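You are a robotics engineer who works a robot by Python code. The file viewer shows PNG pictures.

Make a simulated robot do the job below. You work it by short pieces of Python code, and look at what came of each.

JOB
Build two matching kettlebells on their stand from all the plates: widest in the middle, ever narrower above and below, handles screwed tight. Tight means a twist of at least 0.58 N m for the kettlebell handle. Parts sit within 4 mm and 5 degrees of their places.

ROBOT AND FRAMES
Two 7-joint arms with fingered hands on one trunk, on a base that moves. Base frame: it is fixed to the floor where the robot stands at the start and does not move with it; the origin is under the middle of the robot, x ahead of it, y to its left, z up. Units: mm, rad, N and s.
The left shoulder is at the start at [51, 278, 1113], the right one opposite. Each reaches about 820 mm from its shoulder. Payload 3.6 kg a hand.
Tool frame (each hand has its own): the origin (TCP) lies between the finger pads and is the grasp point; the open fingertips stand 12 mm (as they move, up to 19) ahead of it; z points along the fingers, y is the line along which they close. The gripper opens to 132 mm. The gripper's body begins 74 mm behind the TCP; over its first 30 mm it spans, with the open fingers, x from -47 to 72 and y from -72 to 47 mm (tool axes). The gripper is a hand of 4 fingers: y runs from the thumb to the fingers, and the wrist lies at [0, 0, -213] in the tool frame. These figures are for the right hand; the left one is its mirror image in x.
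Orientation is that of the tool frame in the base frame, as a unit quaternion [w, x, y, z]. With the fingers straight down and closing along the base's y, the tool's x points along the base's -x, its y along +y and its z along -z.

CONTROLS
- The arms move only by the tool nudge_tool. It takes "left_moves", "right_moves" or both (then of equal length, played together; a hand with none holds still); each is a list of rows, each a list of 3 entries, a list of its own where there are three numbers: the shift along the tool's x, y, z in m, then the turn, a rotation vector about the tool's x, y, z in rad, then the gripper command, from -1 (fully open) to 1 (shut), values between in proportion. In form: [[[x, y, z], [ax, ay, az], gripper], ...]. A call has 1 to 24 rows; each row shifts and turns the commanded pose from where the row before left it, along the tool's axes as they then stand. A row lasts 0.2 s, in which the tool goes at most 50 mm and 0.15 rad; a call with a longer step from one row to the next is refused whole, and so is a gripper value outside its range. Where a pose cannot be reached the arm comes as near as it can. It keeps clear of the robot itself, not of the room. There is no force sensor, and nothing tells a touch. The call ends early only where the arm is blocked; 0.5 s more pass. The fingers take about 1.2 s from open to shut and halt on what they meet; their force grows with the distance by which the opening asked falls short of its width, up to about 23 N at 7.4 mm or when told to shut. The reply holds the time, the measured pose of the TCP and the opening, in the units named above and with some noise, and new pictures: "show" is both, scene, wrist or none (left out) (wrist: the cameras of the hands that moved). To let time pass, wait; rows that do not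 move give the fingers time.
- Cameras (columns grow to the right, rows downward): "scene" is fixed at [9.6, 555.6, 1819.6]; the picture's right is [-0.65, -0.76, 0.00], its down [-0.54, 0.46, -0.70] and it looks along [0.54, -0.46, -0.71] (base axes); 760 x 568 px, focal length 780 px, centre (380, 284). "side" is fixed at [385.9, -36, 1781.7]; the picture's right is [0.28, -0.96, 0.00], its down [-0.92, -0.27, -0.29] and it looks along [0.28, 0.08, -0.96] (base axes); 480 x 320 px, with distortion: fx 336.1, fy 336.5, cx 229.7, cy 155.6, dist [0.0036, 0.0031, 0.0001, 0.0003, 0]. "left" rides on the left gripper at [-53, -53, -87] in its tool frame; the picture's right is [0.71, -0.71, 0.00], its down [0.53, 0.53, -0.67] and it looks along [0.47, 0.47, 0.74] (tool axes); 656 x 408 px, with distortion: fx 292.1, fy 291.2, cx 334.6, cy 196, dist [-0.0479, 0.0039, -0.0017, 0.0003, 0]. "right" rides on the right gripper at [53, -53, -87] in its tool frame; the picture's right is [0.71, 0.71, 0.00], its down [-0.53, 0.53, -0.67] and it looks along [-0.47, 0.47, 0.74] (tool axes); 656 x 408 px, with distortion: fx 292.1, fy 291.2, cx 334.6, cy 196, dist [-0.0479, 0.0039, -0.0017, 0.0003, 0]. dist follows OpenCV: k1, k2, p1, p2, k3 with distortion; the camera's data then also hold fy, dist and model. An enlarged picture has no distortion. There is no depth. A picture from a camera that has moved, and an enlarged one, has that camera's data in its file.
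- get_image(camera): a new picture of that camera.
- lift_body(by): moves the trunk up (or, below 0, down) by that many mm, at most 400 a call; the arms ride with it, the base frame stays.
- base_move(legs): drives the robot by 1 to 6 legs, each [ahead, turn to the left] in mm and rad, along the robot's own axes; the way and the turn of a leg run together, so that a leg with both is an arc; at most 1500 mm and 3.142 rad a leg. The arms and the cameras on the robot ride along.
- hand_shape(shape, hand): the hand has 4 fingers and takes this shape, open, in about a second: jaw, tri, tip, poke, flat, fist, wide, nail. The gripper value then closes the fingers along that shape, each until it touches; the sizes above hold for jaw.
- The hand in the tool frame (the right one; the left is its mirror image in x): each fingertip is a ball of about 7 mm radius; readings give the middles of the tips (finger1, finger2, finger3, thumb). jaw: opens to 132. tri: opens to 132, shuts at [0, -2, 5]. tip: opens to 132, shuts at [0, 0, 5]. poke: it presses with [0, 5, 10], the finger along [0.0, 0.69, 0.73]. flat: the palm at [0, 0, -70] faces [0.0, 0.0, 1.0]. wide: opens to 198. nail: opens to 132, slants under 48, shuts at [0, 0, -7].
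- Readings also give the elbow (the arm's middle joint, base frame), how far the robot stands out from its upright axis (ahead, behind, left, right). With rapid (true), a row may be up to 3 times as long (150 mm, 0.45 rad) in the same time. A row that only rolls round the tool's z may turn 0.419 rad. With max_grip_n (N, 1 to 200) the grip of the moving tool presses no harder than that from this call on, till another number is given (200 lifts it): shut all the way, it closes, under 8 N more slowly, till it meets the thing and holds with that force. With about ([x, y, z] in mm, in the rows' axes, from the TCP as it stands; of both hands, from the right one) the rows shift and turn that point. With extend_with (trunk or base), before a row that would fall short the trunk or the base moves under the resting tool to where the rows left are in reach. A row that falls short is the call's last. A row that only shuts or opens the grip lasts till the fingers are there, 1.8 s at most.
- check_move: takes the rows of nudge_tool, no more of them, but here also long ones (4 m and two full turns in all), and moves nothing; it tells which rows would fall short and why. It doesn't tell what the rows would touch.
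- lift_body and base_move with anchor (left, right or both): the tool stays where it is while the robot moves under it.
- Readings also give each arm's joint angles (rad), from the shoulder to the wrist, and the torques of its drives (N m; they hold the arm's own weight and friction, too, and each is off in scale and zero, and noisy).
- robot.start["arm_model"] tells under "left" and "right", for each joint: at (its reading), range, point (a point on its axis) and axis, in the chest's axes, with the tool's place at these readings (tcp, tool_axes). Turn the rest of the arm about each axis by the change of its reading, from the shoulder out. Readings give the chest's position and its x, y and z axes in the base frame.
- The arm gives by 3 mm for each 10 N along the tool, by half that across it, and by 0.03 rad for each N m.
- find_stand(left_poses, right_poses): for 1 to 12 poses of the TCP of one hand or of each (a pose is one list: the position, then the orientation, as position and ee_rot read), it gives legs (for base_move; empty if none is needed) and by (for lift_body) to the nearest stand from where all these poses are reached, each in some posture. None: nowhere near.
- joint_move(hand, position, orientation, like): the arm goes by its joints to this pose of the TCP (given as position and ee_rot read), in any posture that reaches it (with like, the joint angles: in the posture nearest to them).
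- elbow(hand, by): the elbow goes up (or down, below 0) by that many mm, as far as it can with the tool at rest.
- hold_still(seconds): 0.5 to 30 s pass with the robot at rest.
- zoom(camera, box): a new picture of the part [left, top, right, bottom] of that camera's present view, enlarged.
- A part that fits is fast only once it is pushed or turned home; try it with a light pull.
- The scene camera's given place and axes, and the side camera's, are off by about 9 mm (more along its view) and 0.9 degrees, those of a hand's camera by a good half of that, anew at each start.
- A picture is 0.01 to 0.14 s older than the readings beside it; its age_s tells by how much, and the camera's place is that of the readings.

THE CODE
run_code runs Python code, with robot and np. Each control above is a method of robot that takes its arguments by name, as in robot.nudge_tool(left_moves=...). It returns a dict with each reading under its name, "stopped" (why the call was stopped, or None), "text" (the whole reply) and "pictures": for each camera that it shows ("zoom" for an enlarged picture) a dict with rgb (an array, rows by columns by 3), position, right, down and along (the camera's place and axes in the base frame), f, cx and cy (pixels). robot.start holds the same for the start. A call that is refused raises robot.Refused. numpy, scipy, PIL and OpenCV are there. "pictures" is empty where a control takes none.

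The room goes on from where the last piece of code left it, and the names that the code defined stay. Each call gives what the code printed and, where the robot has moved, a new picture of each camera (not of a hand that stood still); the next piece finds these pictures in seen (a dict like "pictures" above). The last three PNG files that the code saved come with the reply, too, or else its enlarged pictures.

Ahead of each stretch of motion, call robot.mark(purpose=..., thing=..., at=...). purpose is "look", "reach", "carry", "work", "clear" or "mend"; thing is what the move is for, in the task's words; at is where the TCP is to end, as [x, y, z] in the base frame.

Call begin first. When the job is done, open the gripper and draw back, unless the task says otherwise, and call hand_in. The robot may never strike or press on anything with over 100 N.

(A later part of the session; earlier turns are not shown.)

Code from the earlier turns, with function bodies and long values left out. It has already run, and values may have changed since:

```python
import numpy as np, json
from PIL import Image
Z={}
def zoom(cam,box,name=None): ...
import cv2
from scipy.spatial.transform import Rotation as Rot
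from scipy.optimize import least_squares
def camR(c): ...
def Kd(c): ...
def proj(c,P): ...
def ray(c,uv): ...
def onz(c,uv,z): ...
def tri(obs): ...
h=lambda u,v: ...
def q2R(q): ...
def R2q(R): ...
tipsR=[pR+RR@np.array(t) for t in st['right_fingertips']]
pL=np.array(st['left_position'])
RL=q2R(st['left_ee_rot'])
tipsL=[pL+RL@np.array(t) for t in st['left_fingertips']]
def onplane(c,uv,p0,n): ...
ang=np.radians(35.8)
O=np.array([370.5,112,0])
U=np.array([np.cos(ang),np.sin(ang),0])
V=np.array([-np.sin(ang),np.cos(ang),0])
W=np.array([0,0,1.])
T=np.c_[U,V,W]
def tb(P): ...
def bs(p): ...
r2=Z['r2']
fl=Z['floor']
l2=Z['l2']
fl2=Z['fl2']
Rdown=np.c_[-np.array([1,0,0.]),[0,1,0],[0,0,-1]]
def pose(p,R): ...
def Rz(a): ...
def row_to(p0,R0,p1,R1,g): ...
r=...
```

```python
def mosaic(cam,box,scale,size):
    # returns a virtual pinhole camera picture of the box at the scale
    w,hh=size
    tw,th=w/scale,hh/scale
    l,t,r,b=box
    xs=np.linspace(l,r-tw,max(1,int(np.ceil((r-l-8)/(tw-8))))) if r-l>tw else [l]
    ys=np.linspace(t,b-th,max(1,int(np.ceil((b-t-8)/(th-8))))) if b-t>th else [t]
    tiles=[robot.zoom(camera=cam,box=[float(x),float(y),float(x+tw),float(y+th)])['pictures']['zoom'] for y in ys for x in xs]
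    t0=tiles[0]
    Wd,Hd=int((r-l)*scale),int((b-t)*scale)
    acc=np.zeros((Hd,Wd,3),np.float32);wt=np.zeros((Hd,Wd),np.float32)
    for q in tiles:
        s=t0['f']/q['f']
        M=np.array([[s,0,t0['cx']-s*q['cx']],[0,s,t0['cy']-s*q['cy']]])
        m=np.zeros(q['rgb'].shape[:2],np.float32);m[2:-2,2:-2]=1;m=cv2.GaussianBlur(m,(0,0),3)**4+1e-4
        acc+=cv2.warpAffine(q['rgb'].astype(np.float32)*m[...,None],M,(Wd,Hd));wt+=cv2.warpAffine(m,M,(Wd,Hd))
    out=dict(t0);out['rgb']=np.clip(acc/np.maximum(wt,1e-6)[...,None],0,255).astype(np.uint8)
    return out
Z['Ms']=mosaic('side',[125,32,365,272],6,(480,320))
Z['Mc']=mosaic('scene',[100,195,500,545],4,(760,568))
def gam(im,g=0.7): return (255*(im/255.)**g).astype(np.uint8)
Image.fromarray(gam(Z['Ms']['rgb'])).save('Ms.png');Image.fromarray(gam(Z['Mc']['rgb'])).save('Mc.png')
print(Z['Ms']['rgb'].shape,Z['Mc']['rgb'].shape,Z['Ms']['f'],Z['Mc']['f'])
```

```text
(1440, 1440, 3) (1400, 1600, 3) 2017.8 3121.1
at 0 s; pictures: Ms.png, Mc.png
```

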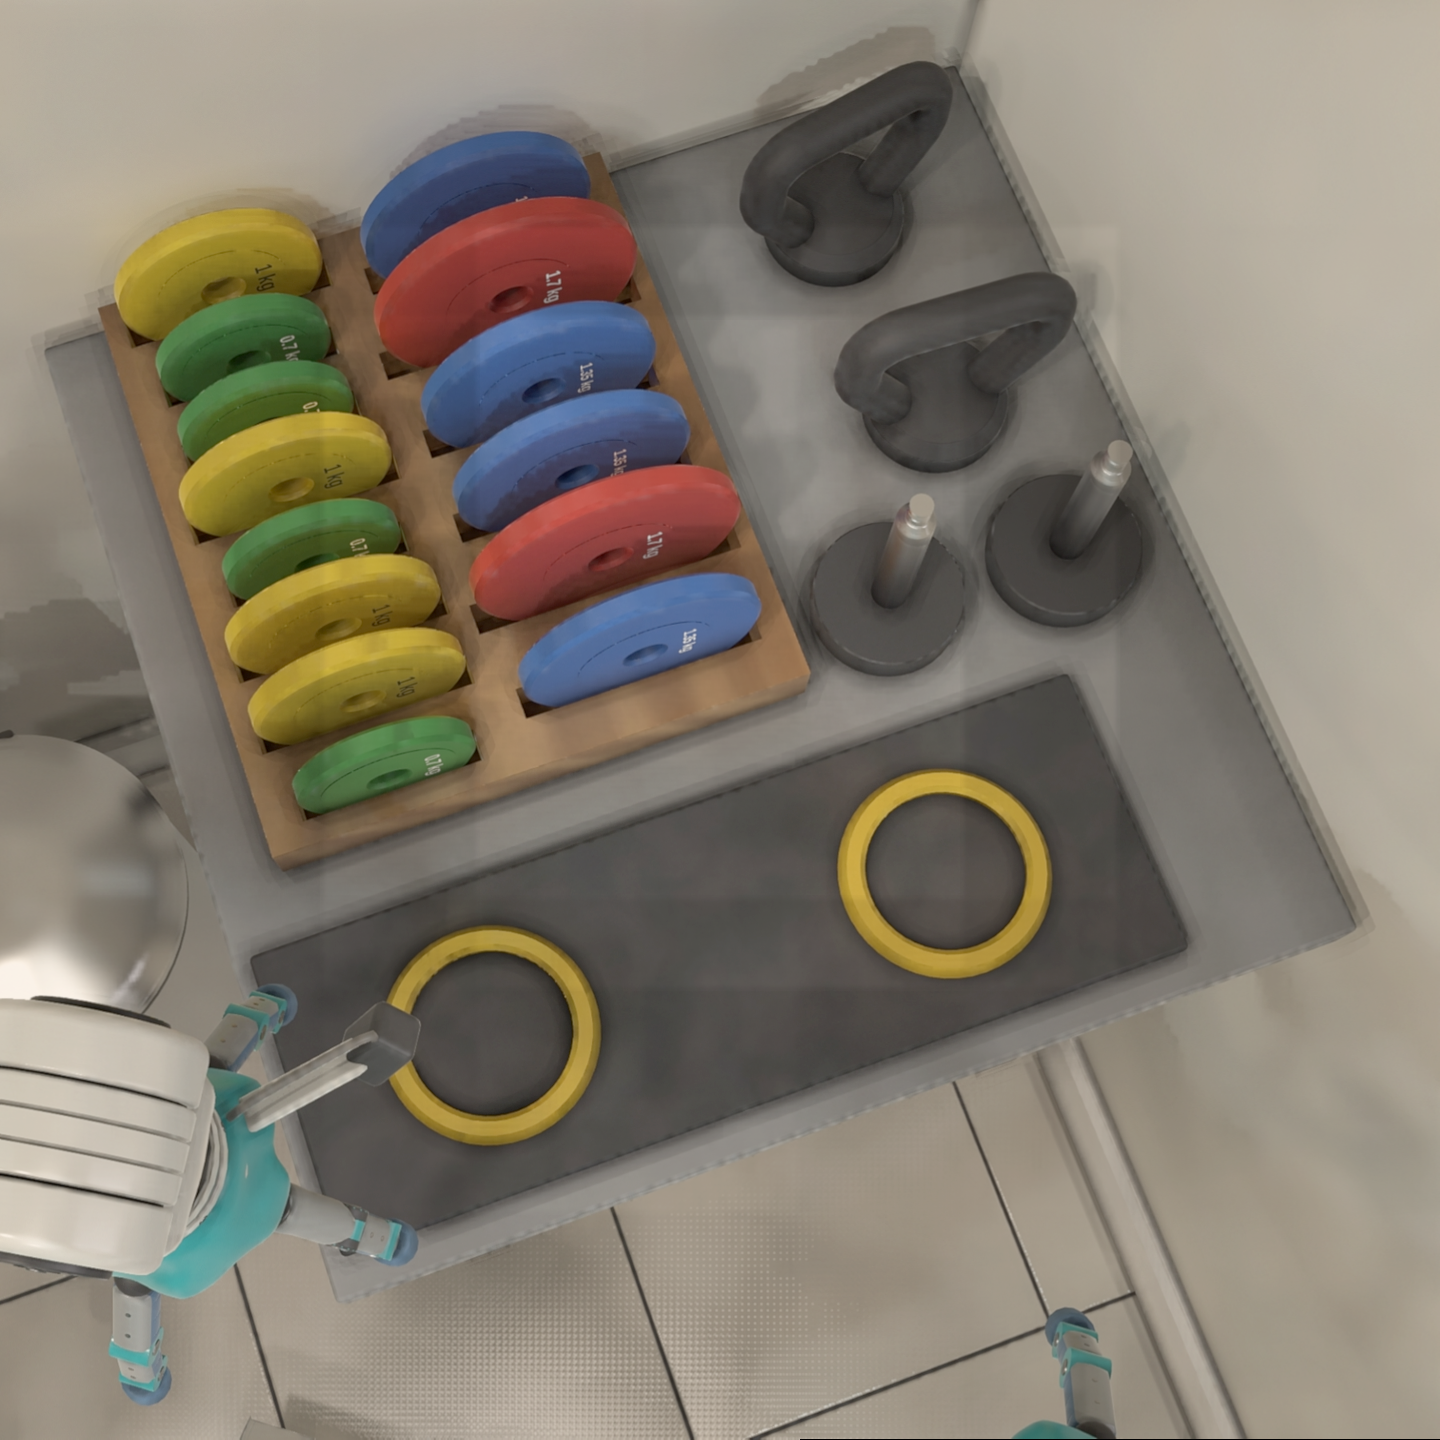

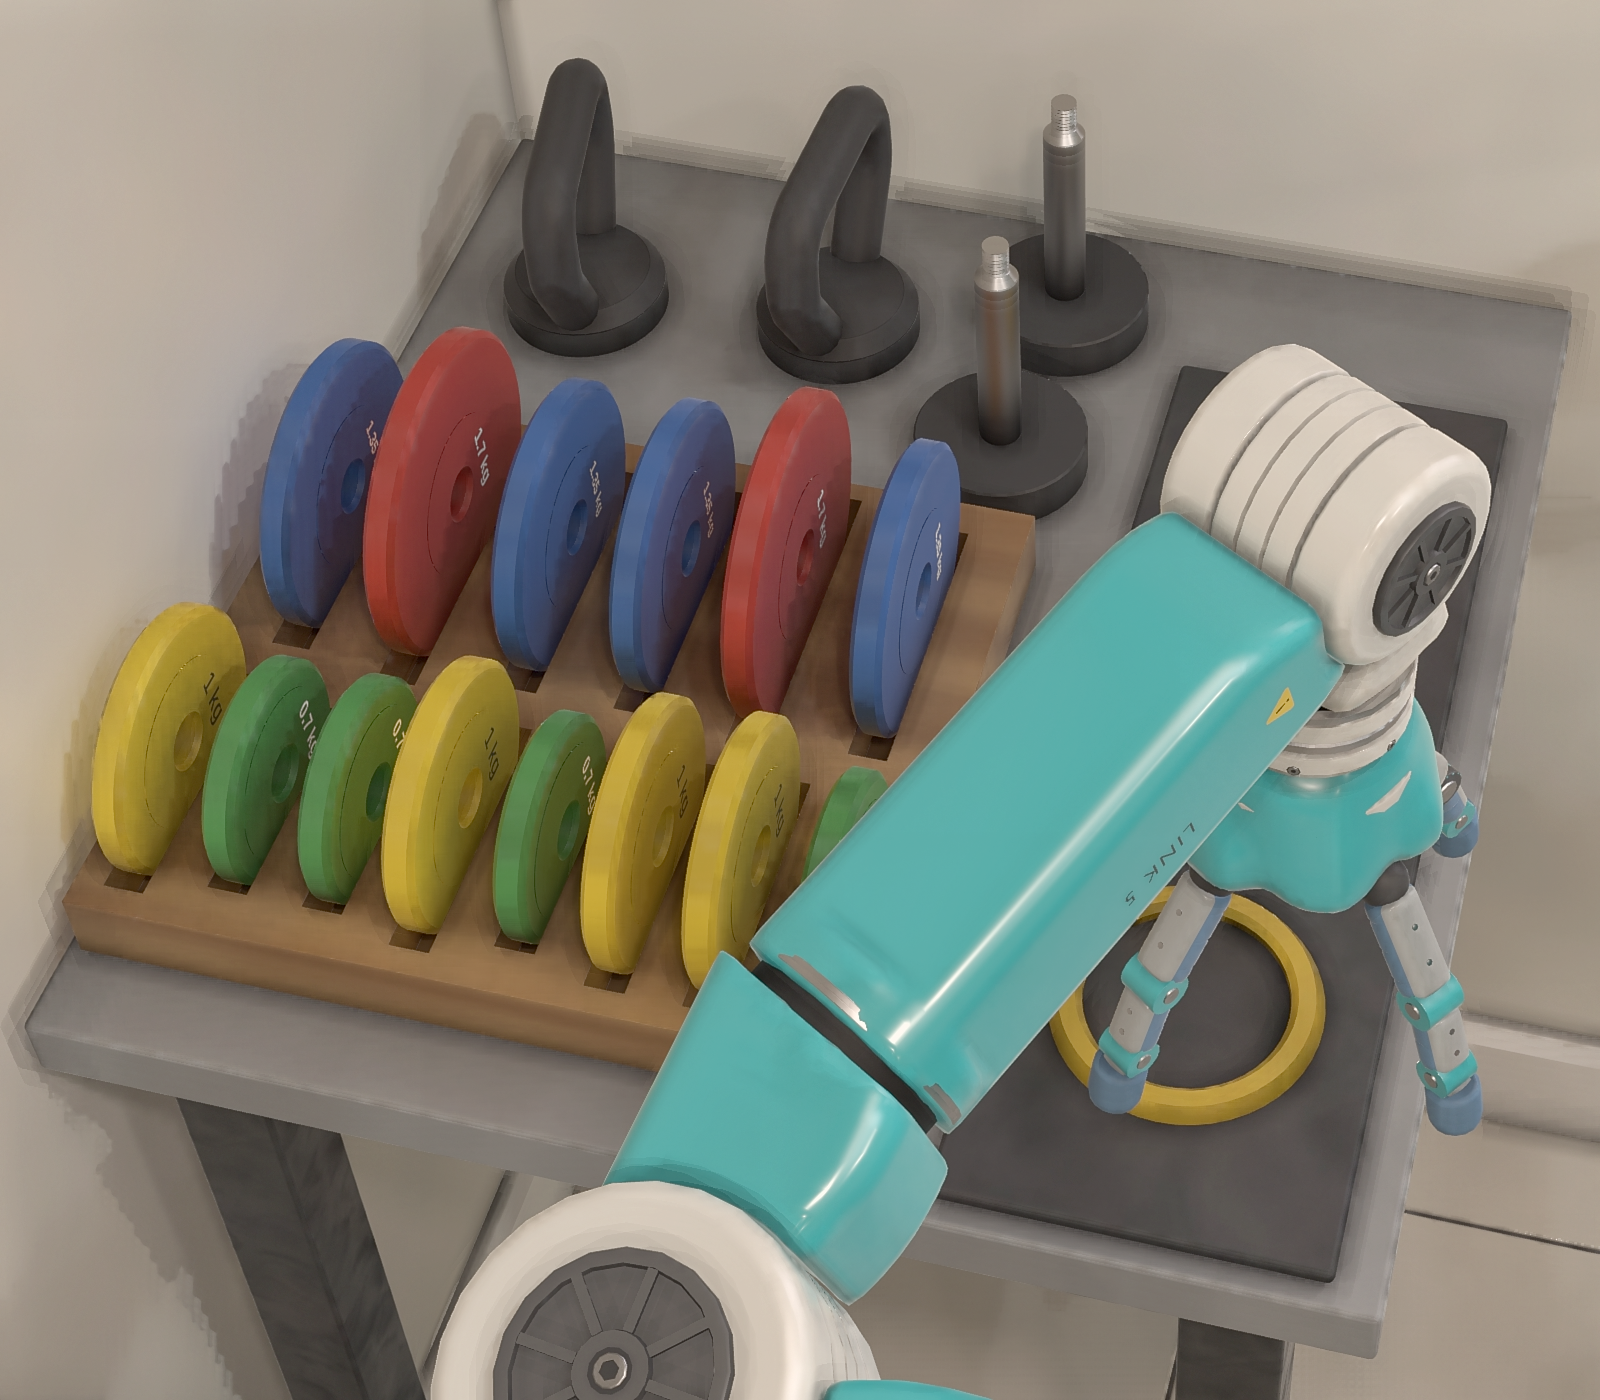

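```python
Z['Mr']=mosaic('right',[140,120,500,400],4,(656,408))
Image.fromarray(gam(Z['Mr']['rgb'])).save('Mr.png')
Z['rfull']=zoom('right',[0,0,656,408]);Z['lfull']=zoom('left',[0,0,656,408])
for n in('rfull','lfull'):
    print({a:b for a,b in Z[n].items() if a!='rgb'},Z[n]['rgb'].shape)
    Image.fromarray(gam(Z[n]['rgb'])).resize((Z[n]['rgb'].shape[1]*2,Z[n]['rgb'].shape[0]*2),Image.LANCZOS).save(n+'.png')
```

```text
{'position': array([ 311.2, -258.3, 1073.5]), 'right': array([-0.71,  0.71,  0.  ]), 'down': array([0.53, 0.53, 0.67]), 'along': array([ 0.47,  0.47, -0.74]), 'f': 266.3, 'cx': 335.9, 'cy': 195.5, 'age_s': 0.122} (412, 656, 3)
{'position': array([ 452.8,   74. , 1063.3]), 'right': array([-0.71, -0.71,  0.  ]), 'down': array([-0.52,  0.53,  0.67]), 'along': array([-0.47,  0.47, -0.74]), 'f': 266.3, 'cx': 335.9, 'cy': 195.5, 'age_s': 0.11} (412, 656, 3)
at 0 s; pictures: Mr.png, rfull.png, lfull.png
```

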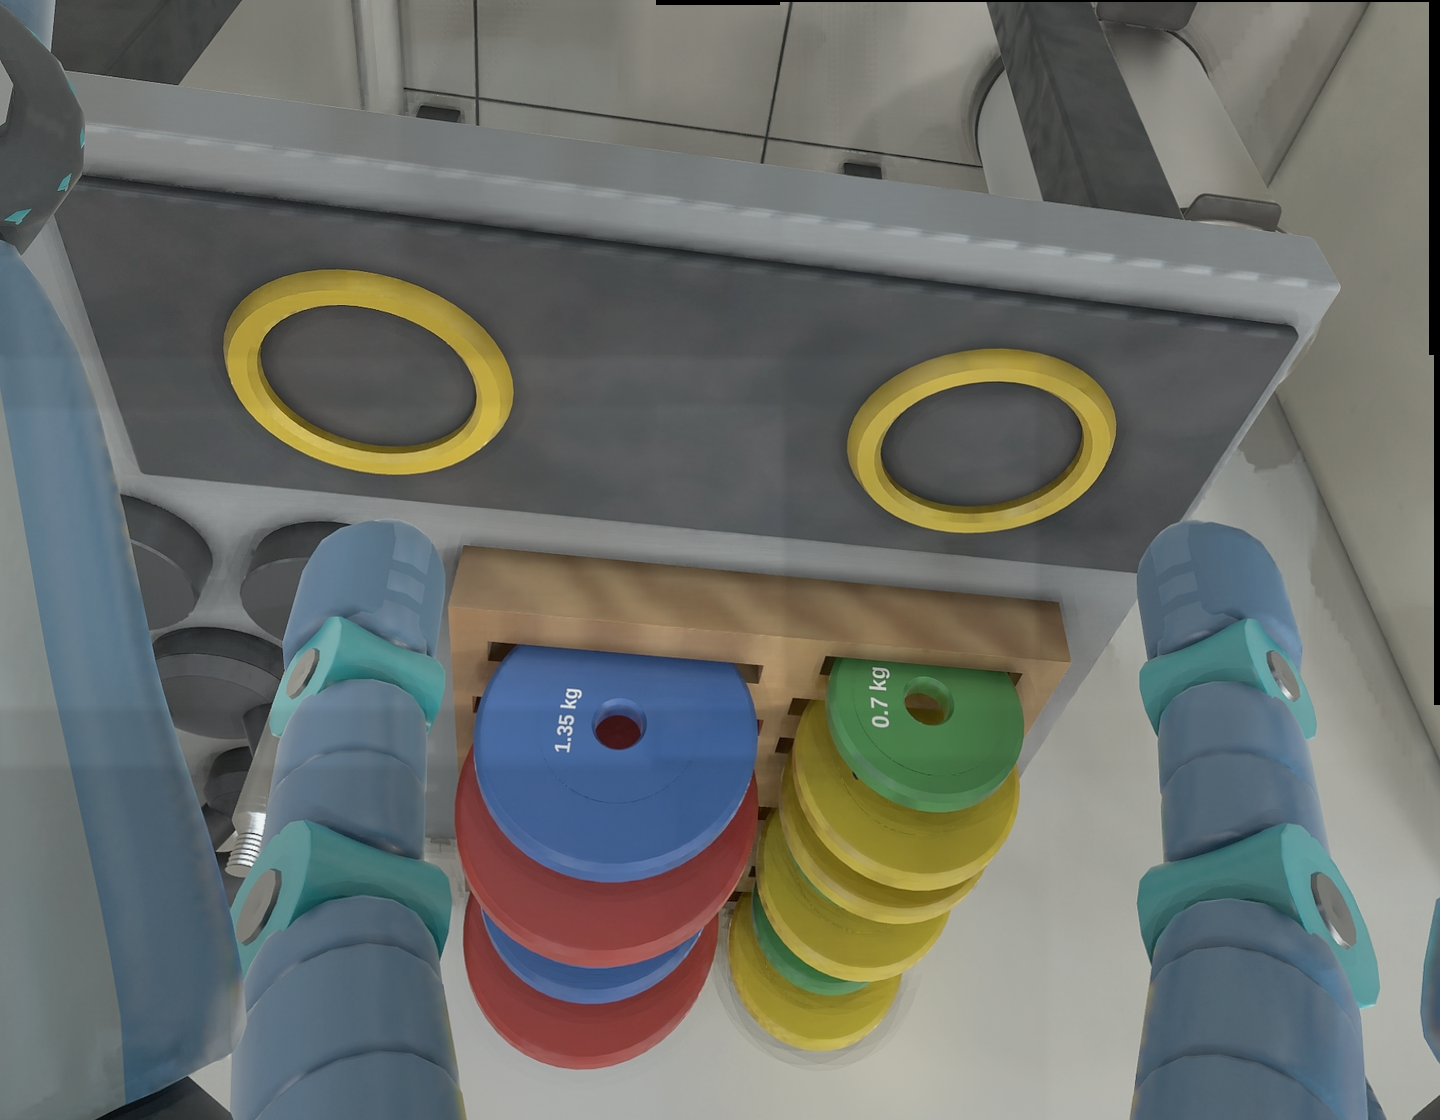

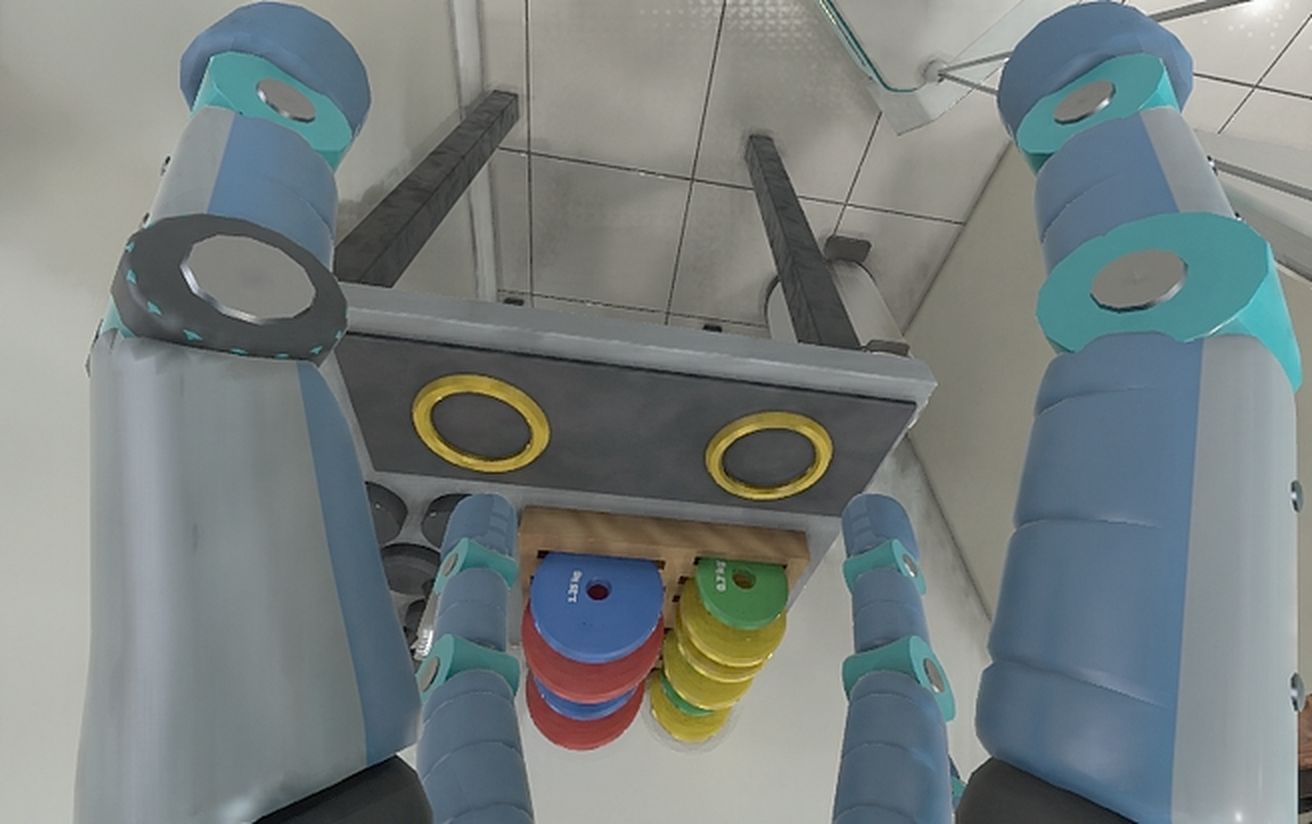

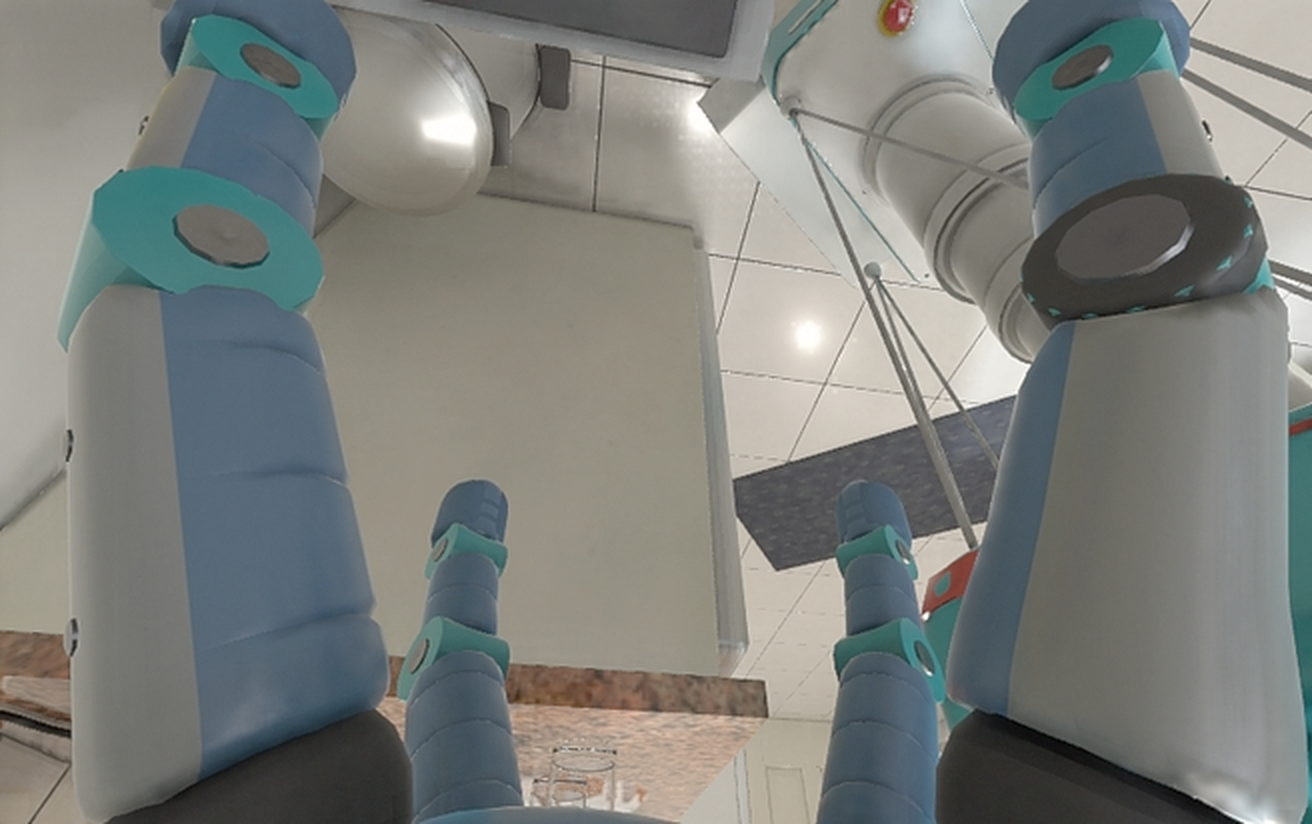

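```python
CORR={k:np.zeros(6) for k in('scene','side','left','right')}
def cc(c,name,corr=None):
    d=(CORR if corr is None else corr)[name]
    R=camR(c); u_,_,vt=np.linalg.svd(R); R=u_@vt
    o=dict(c); o['position']=np.array(c['position'],float)+d[:3]@R
    R2=Rot.from_rotvec(d[3:]).as_matrix().T@R
    o['right'],o['down'],o['along']=R2
    return o
OBS=[]  # (camera name, cam dict, point name, uv, sigma px)
KNOWN={}
def ob(name,c,d,s):
    c={k:v for k,v in c.items() if k!='rgb'}
    for k,uv in d.items(): OBS.append((name,c,k,np.array(uv,float),s))
ob('side',Z['Ms'],dict(tFL=(45,349),tFR=(955,68),tNR=(1354,922),mFL=(251,957),mFR=(1069,675),mNR=(1187,939),rFL=(100,307),rFR=(599,153),rNR=(808,676),rNL=(275,859),
   pA=(922,505),pB=(1119,452),Y8=(224,291),Y5=(292,488),Y3=(338,630),Y2=(365,700),G1=(389,779),R5=(511,299),B4=(543,391),B3=(577,478),R2=(611,559),B1=(645,656),G7=(250,362),
   L0=(275,1005),L2=(146,1380),L3=(393,1242),R2t=(1070,1331)),2)
ob('scene',Z['Mc'],dict(tFL=(27,1027),tFR=(525,140),tNR=(1569,311),tNL=(1381,1325),mFR=(1183,367),mNR=(1506,421),mNL=(1333,1277),rFL=(64,901),rNR=(1035,517),pA=(995,244),pB=(1064,101),
   Y8=(188,740),G7=(285,772),Y5=(469,797),Y3=(662,840),Y2=(761,862),R5=(461,493),B4=(577,527),B3=(690,548),R2=(805,562),B1=(924,589),L1=(1117,1087),L2=(1454,1108),L3=(1455,832)),2.5)
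ob('scene',Z['hR2'],dict(R0t=(525,497),R1t=(186,477),R2t=(152,238)),3)
ob('right',Z['Mr'],dict(tNL=(1339,289),mNL=(1297,331),mFR=(141,473),rNR=(450,607),rNL=(1070,662),B1=(620,722),G1=(928,699)),2.5)
ob('right',Z['Mr'],dict(R2t=(372,590),R1t=(1208,590)),8)
ob('right',Z['rfull'],dict(R3t=h(275,85),R0t=h(1097,82)),4)
ob('left',Z['lfull'],dict(L3=h(1090,55),L0=h(258,55)),4)
ob('left',Z['lfull'],dict(L1=h(473,514),L2=h(870,514)),2)
ob('left',Z['lfull'],dict(mNL=h(725,57)),1)
for i in range(4): KNOWN['L%d'%i]=tipsL[i];KNOWN['R%dt'%i]=tipsR[i]
LEVEL=[['tFL','tFR','tNR','tNL'],['mFL','mFR','mNR','mNL'],['rFL','rFR','rNR','rNL']]
PTS={}
def BA(verbose=True):
    names=sorted(set(o[2] for o in OBS))
    X0=[]
    for n in names:
        os_=[(cc(o[1],o[0]),o[3]) for o in OBS if o[2]==n]
        X0.append(KNOWN[n] if n in KNOWN else PTS[n] if n in PTS else tri(os_)[0] if len(os_)>1 else onz(os_[0][0],os_[0][1],740))
    cams=list(CORR)
    x0=np.r_[np.concatenate([CORR[k] for k in cams]),np.ravel(X0)]
    groups={}
    for j,o in enumerate(OBS): groups.setdefault(id(o[1]),[]).append(j)
    def res(x):
        corr={k:x[6*i:6*i+6] for i,k in enumerate(cams)};P=dict(zip(names,x[24:].reshape(-1,3)))
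        r=np.zeros((len(OBS),2))
        for g in groups.values():
            o=OBS[g[0]];c=cc(o[1],o[0],corr)
            r[g]=(proj(c,[P[OBS[j][2]] for j in g])-np.array([OBS[j][3] for j in g]))/np.array([OBS[j][4] for j in g])[:,None]
        out=[r.ravel()]
        for k in cams:
            s=(np.array([6,6,10,.01,.01,.01]) if k in('scene','side') else np.array([3,3,4,.006,.006,.006]))
            out.append(corr[k]/s)
        for n in names:
            if n in KNOWN: out.append((P[n]-KNOWN[n])/0.6)
        for L in LEVEL:
            z=np.array([P[n][2] for n in L]);out.append((z-z.mean())/0.5)
        return np.concatenate(out)
    s=least_squares(res,x0,loss='soft_l1',x_scale='jac')
    for i,k in enumerate(cams): CORR[k]=s.x[6*i:6*i+6]
    PTS.update(dict(zip(names,s.x[24:].reshape(-1,3))))
    r=res(s.x)[:2*len(OBS)].reshape(-1,2)
    if verbose:
        for k in cams: print(k,CORR[k][:3],np.degrees(CORR[k][3:]))
        print('rms',np.sqrt((r**2).mean()),[(OBS[j][0],OBS[j][2],r[j].round(1).tolist()) for j in range(len(OBS)) if np.abs(r[j]).max()>1.5])
BA()
e1=PTS['tFL']-PTS['tNL']+PTS['tFR']-PTS['tNR'];e2=PTS['tNL']-PTS['tNR']+PTS['tFL']-PTS['tFR']
print(np.degrees(np.arctan2(e1[1],e1[0])),np.degrees(np.arctan2(e2[1],e2[0]))-90)
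ang=(np.arctan2(e1[1],e1[0])+np.arctan2(e2[1],e2[0])-np.pi/2)/2;O=np.r_[PTS['tNL'][:2],0]
U=np.array([np.cos(ang),np.sin(ang),0]);V=np.array([-np.sin(ang),np.cos(ang),0]);T=np.c_[U,V,W]
print(O,ang)
for n in PTS: print(n,tb(PTS[n]))
```

```text
scene [ 5.85 -2.36  6.98] [0.05 0.83 0.25]
side [ 2.5  -0.24 10.68] [-0.71  0.61  0.21]
left [ 0.75 -1.53 14.2 ] [-0.03  0.04  0.02]
right [-1.22 -2.78 14.93] [-0.1  -0.36  0.15]
rms 0.5561280314828982 [('scene', 'mNR', [-1.6, -0.5]), ('right', 'R0t', [-2.4, -0.1]), ('left', 'L0', [1.6, -0.4])]
35.59088486825682 35.66317382964563
[367.7   95.53   0.  ] 0.6218089648438507
B1 [ 242.81 -248.39  807.09]
B3 [ 346.5  -248.31  807.54]
B4 [ 397.94 -247.69  808.64]
G1 [ 230.05 -106.81  789.68]
G7 [ 474.9  -107.93  790.75]
L0 [103.3  -37.16 971.06]
L1 [ 86.5   64.22 970.53]
L2 [-16.04  48.46 970.57]
L3 [  0.14 -54.24 970.91]
R0t [-236.13 -199.39  980.99]
R1t [-135.13 -183.58  980.68]
R2 [ 295.83 -249.09  811.76]
R2t [-118.27 -284.72  980.44]
R3t [-219.29 -302.31  981.26]
R5 [ 450.16 -248.22  816.42]
Y2 [ 271.75 -108.13  794.43]
Y3 [ 311.65 -106.66  797.85]
Y5 [ 393.64 -107.7   799.41]
Y8 [ 514.77 -107.13  800.63]
mFL [177.02 -10.36 744.43]
mFR [ 176.57 -466.13  744.48]
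mNL [ 19.32 -10.53 744.39]
mNR [  21.77 -467.38  744.41]
pA [ 247.17 -389.2   880.08]
pB [ 240.53 -488.74  881.09]
rFL [543.45 -39.62 773.11]
rFR [ 543.33 -330.35  773.14]
rNL [214.47 -39.54 773.14]
rNR [ 214.98 -329.33  773.16]
tFL [549.42  -0.88 737.69]
tFR [ 548.45 -555.77  737.64]
tNL [  0.     0.   737.65]
tNR [   1.67 -555.96  737.66]
at 0 s; pictures: none, as the robot has not moved
```

```python
def circ(c,n,r,N=72):
    n=np.array(n,float);n/=np.linalg.norm(n);a=np.cross(n,[0,0,1.] if abs(n[2])<.9 else [1.,0,0]);a/=np.linalg.norm(a);b=np.cross(n,a)
    t=np.linspace(0,2*np.pi,N+1);return np.array(c)+r*(np.outer(np.cos(t),a)+np.outer(np.sin(t),b))
def draw(c,name,curves,fn=None,crop=None,scale=1,g=0.7):
    k=cc(c,name);im=gam(c['rgb'],g).copy()
    if scale!=1: im=cv2.resize(im,None,fx=scale,fy=scale,interpolation=cv2.INTER_CUBIC)
    for cv_ in curves:
        P,col=cv_ if isinstance(cv_,tuple) else (cv_,(255,255,255))
        P=np.atleast_2d(P)
        if (((P-k['position'])@k['along'])<5).any(): continue
        uv=(proj(k,P)+.5)*scale-.5
        if len(uv)==1: cv2.circle(im,tuple(int(x) for x in np.round(uv[0]*16)),48,col,1,cv2.LINE_AA,4)
        else: cv2.polylines(im,[np.round(uv*16).astype(np.int32)],False,col,1,cv2.LINE_AA,4)
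    if crop: im=im[int(crop[1]*scale):int(crop[3]*scale),int(crop[0]*scale):int(crop[2]*scale)]
    if fn: Image.fromarray(im).save(fn)
    return im
RAD=dict(G=50,Y=59,B=68,R=75);TH=16
PL={}
for i,cn in enumerate('GYYGYGGY'): PL[cn+str(i+1)]=np.array([230.3+40.7*i+TH/2,-107.5,740+RAD[cn]])
for i,cn in enumerate('BRBBRB'): PL['%s%d'%(cn,i+1)]=np.array([243.3+51.7*i+TH/2,-248.3,740+RAD[cn]])
def platecurves():
    cs=[]
    for n,p in PL.items():
        for s in(-1,1): cs.append((circ(bs(p)+U*s*(TH/2-2),U,RAD[n[0]]),(255,255,255) if s<0 else (0,255,255)))
        cs.append(circ(bs(p)-U*TH/2,U,11))
    return cs
draw(Z['Ms'],'side',platecurves(),'o1.png',(80,110,830,880),1.5)
draw(Z['Mc'],'scene',platecurves(),'o2.png',(60,300,1050,1050),1.3)
draw(Z['Mr'],'right',platecurves(),'o3.png',(430,540,1100,1100),1.5);
```

```text
at 0 s; pictures: o1.png, o2.png, o3.png
```

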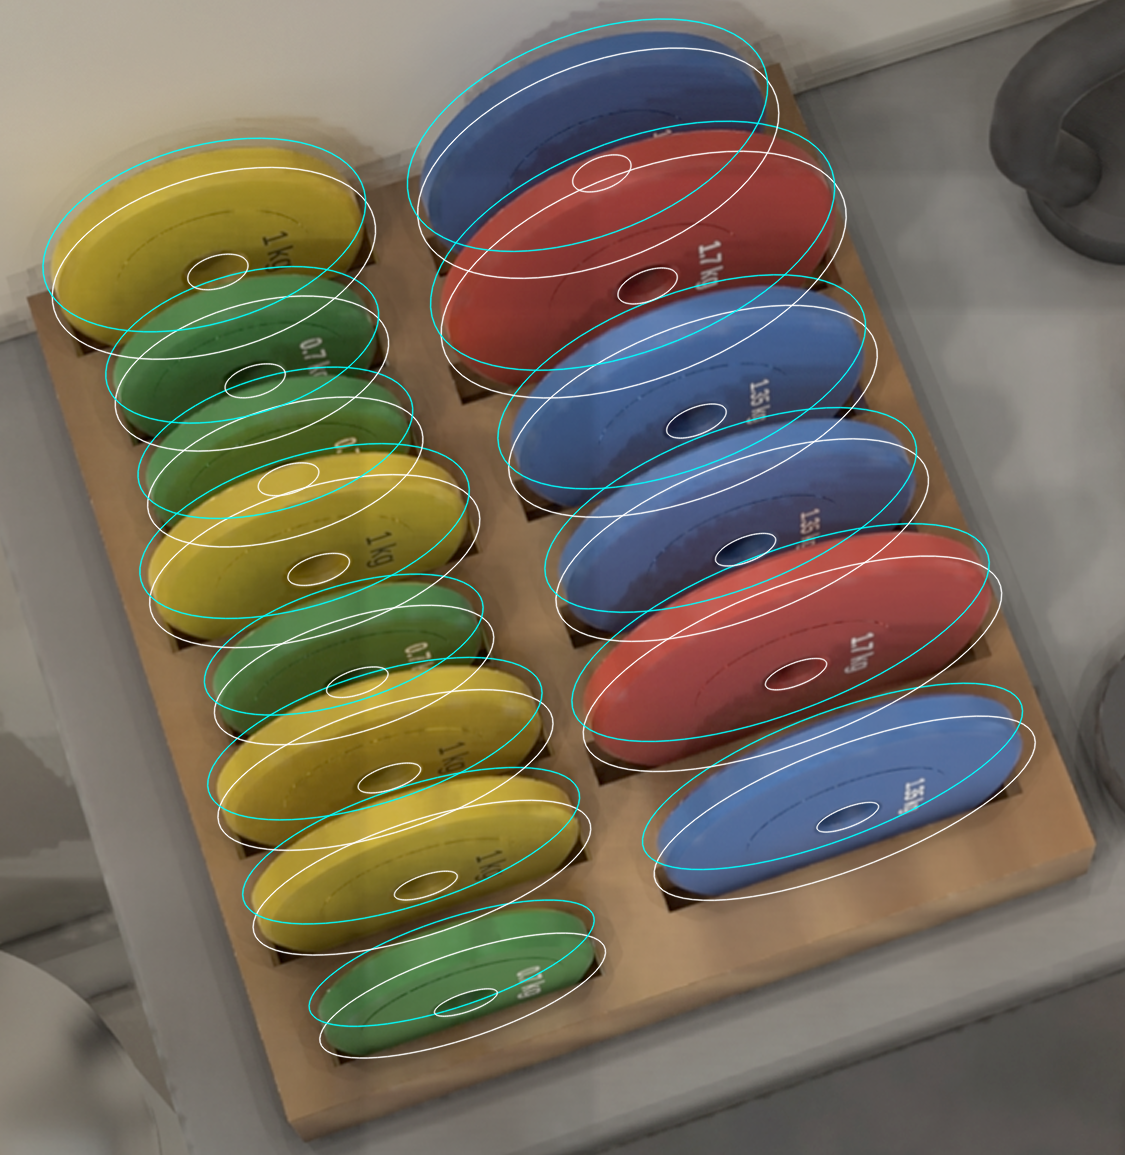

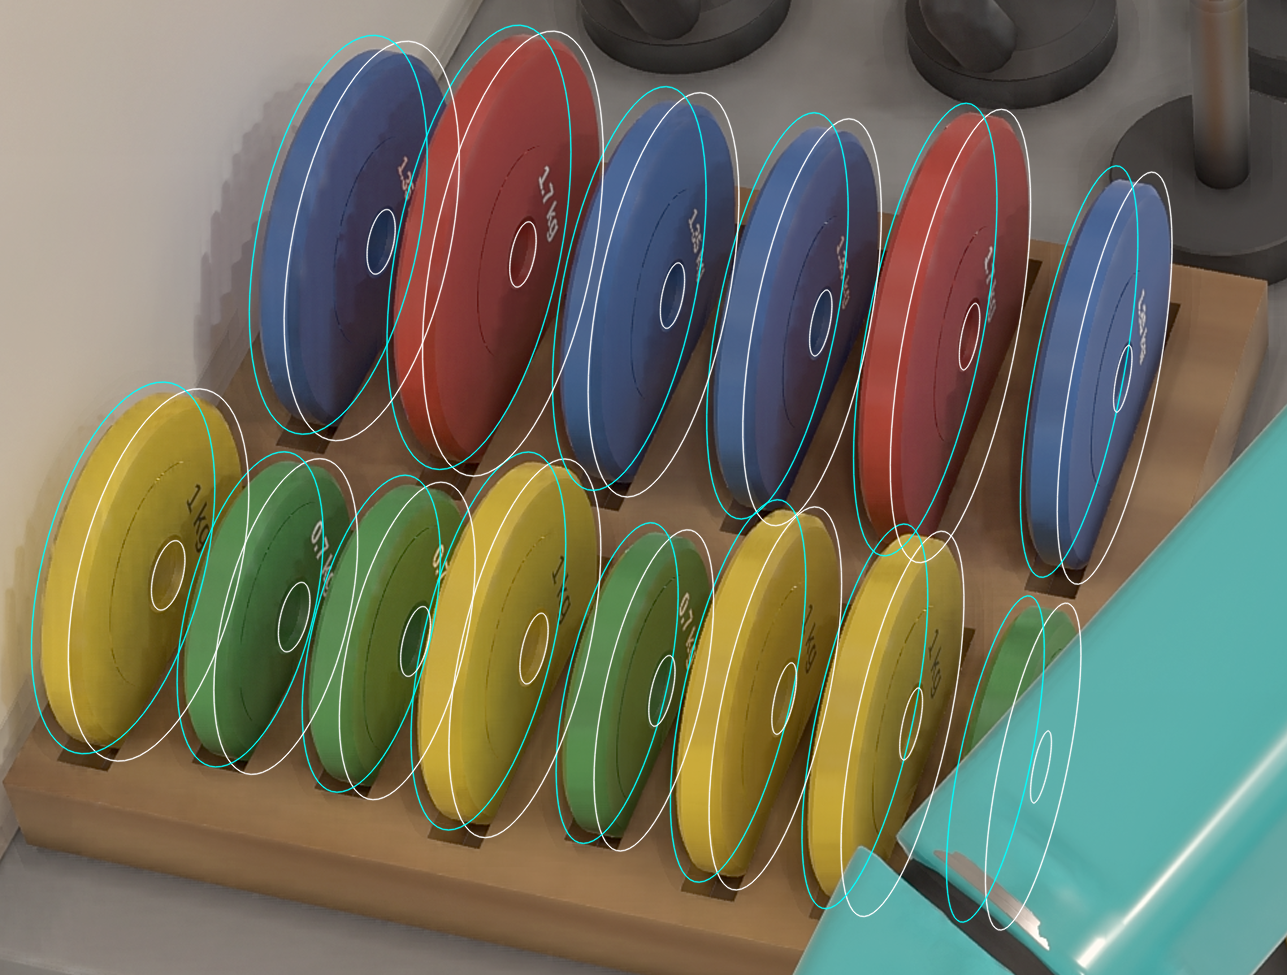

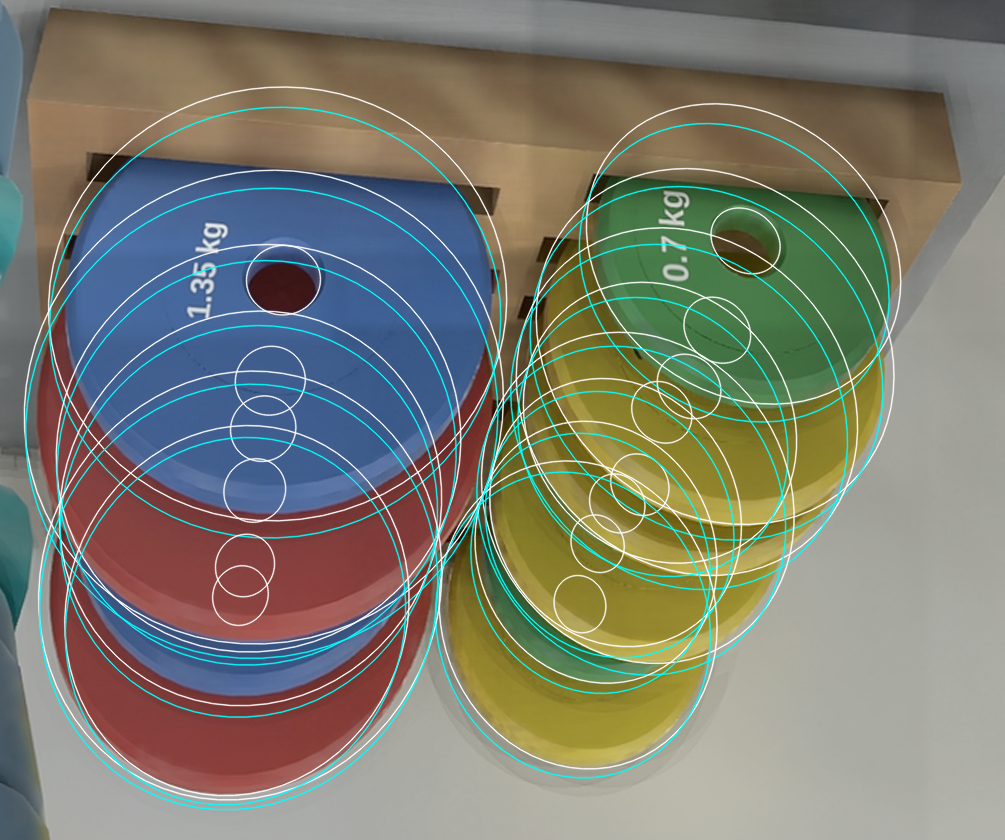

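```python
from scipy.ndimage import map_coordinates, gaussian_filter
def disc_pts(c,n,r,t,ch=2.0,N=90):
    n=np.array(n,float)/np.linalg.norm(n)
    return np.vstack([circ(c+n*s*(t/2-a),n,r-b,N)[:-1] for s in(-1,1) for a,b in((0,ch*1.5),(ch,0))])
def hull_idx(uv): return cv2.convexHull(uv.astype(np.float32),returnPoints=False).ravel()
def lab(im): return gaussian_filter(cv2.cvtColor(gam(im),cv2.COLOR_RGB2LAB).astype(np.float32)*np.array([0.35,1,1],np.float32),(1,1,0))
def edge_search(L,uv,nrm,rng):
    s=np.arange(-rng,rng+.01,.5);P=uv[:,None]+s[None,:,None]*nrm[:,None]
    v=np.stack([map_coordinates(L[...,k],[P[...,1],P[...,0]],order=1,mode='nearest') for k in range(3)],-1)
    g=np.linalg.norm(v[:,2:]-v[:,:-2],axis=-1);j=g.argmax(1)
    return uv+s[1:-1][j][:,None]*nrm,g.max(1)
def hull_normals(uv):
    t=np.roll(uv,-1,0)-np.roll(uv,1,0);t/=np.linalg.norm(t,axis=1)[:,None]+1e-9;return np.c_[t[:,1],-t[:,0]]
names=list(PL)
def unpack(x):
    rad=dict(zip('GYBR',x[:4]));th=x[4];z0=x[5];out={}
    for i,n in enumerate(names):
        u,v,a,b=x[6+4*i:10+4*i];out[n]=(bs([u,v,z0+rad[n[0]]]),U+a*V+b*W,rad[n[0]],th)
    return out
x=np.r_[46.5,55,63.5,72,15,743.5,np.concatenate([[PL[n][0]-.5,PL[n][1],0,0] for n in names])]
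views=[(cc(Z['Ms'],'side'),lab(Z['Ms']['rgb'])),(cc(Z['Mc'],'scene'),lab(Z['Mc']['rgb'])),(cc(Z['Mr'],'right'),lab(Z['Mr']['rgb']))]
for it,rng in enumerate((7,4,3)):
    D=unpack(x);M=[]
    for vi,(c,L) in enumerate(views):
        hulls={n:proj(c,disc_pts(*D[n])) for n in names}
        for n in names:
            P=disc_pts(*D[n]);idx=hull_idx(hulls[n]);uv=hulls[n][idx];nr=hull_normals(uv);ok=P[idx,2]>779
            for m in names:
                if m!=n and np.linalg.norm(D[m][0]-c['position'])<np.linalg.norm(D[n][0]-c['position']):
                    hp=hulls[m][hull_idx(hulls[m])].astype(np.float32)
                    ok&=np.array([cv2.pointPolygonTest(hp,(float(a),float(b)),True)<-6 for a,b in uv])
            if vi==1: ok&=(uv[:,1]<(950-(uv[:,0]-720)*1.12)-40)|(uv[:,0]<680)
            e,g=edge_search(L,uv,nr,rng);ok&=g>4
            M.append((c,n,idx[ok],e[ok],nr[ok]))
    def res(x):
        D=unpack(x);P={n:disc_pts(*D[n]) for n in names}
        return np.concatenate([((proj(c,P[n][i])-e)*nr).sum(1) for c,n,i,e,nr in M if len(i)]+[x[8::4]/0.02,x[9::4]/0.02])
    x=least_squares(res,x,loss='soft_l1',f_scale=0.7).x
    print(np.median(np.abs(res(x))),x[:6])
for i,n in enumerate(names): print(n,x[6+4*i:8+4*i],np.degrees(x[8+4*i:10+4*i]))
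PLX=x.copy()
```

```text
0.3714059560508908 [ 46.7   55.51  63.49  71.23  13.82 743.56]
0.45688682889985616 [ 46.72  55.53  63.5   71.24  13.82 743.57]
0.4820381127786747 [ 46.72  55.52  63.5   71.23  13.83 743.55]
G1 [ 237.49 -106.92] [-0.26  0.06]
Y2 [ 278.21 -107.01] [-0.12 -0.47]
Y3 [ 318.9  -106.92] [-0.09 -0.78]
G4 [ 359.59 -107.09] [-0.08 -0.86]
Y5 [ 400.39 -106.97] [-0.09 -0.87]
G6 [ 440.96 -106.99] [-0.07 -1.35]
G7 [ 481.86 -107.01] [ 0.03 -1.06]
Y8 [ 522.35 -106.85] [ 0.33 -0.85]
B1 [ 250.77 -248.38] [-0.13 -0.32]
R2 [ 302.61 -248.28] [-0.09 -0.4 ]
B3 [ 354.42 -248.44] [-0.06 -0.26]
B4 [ 406.02 -248.31] [ 0.03 -0.55]
R5 [ 457.68 -248.28] [-0.01 -0.75]
B6 [ 509.38 -248.44] [ 0.12 -0.46]
at 0 s; pictures: none, as the robot has not moved
```

```python
for i,n in enumerate(names): PL[n]=np.r_[PLX[6+4*i:8+4*i],PLX[5]+dict(zip('GYBR',PLX[:4]))[n[0]]]
RAD=dict(zip('GYBR',PLX[:4]));TH=14
Ms=cc(Z['Ms'],'side');Mc=cc(Z['Mc'],'scene');Mr=cc(Z['Mr'],'right')
ZT=737.6
def postc(p,z0):
    cs=[]
    for r,z in((42,0),(42,20),(10.5,20),(10.5,118),(6,128),(6,142.5)): cs.append(circ(bs([p[0],p[1],z0+z]),W,r))
    return cs
def ringc(p): return [circ(bs([p[0],p[1],z]),W,r) for r,z in((43,744.4),(43,750),(56,744.4),(50,755))]
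print(tb(onz(Ms,(492,1035),752)),tb(onz(Ms,(945,873),752)))
rL=tb(onz(Ms,(492,1035),752));rR=tb(onz(Ms,(945,873),752))
cs=postc(tb(PTS['pA']),ZT)+postc(tb(PTS['pB']),ZT)+ringc(rL)+ringc(rR)
draw(Z['Ms'],'side',cs,'o1.png',(380,420,1200,1170),1.5)
draw(Z['Mc'],'scene',cs,'o2.png',(860,60,1220,560),2.5)
draw(Z['Mr'],'right',cs,'o3.png',(100,240,1150,900),1.3);
```

```text
[  96.2  -113.97  752.  ] [  96.47 -361.36  752.  ]
at 0 s; pictures: o1.png, o2.png, o3.png
```

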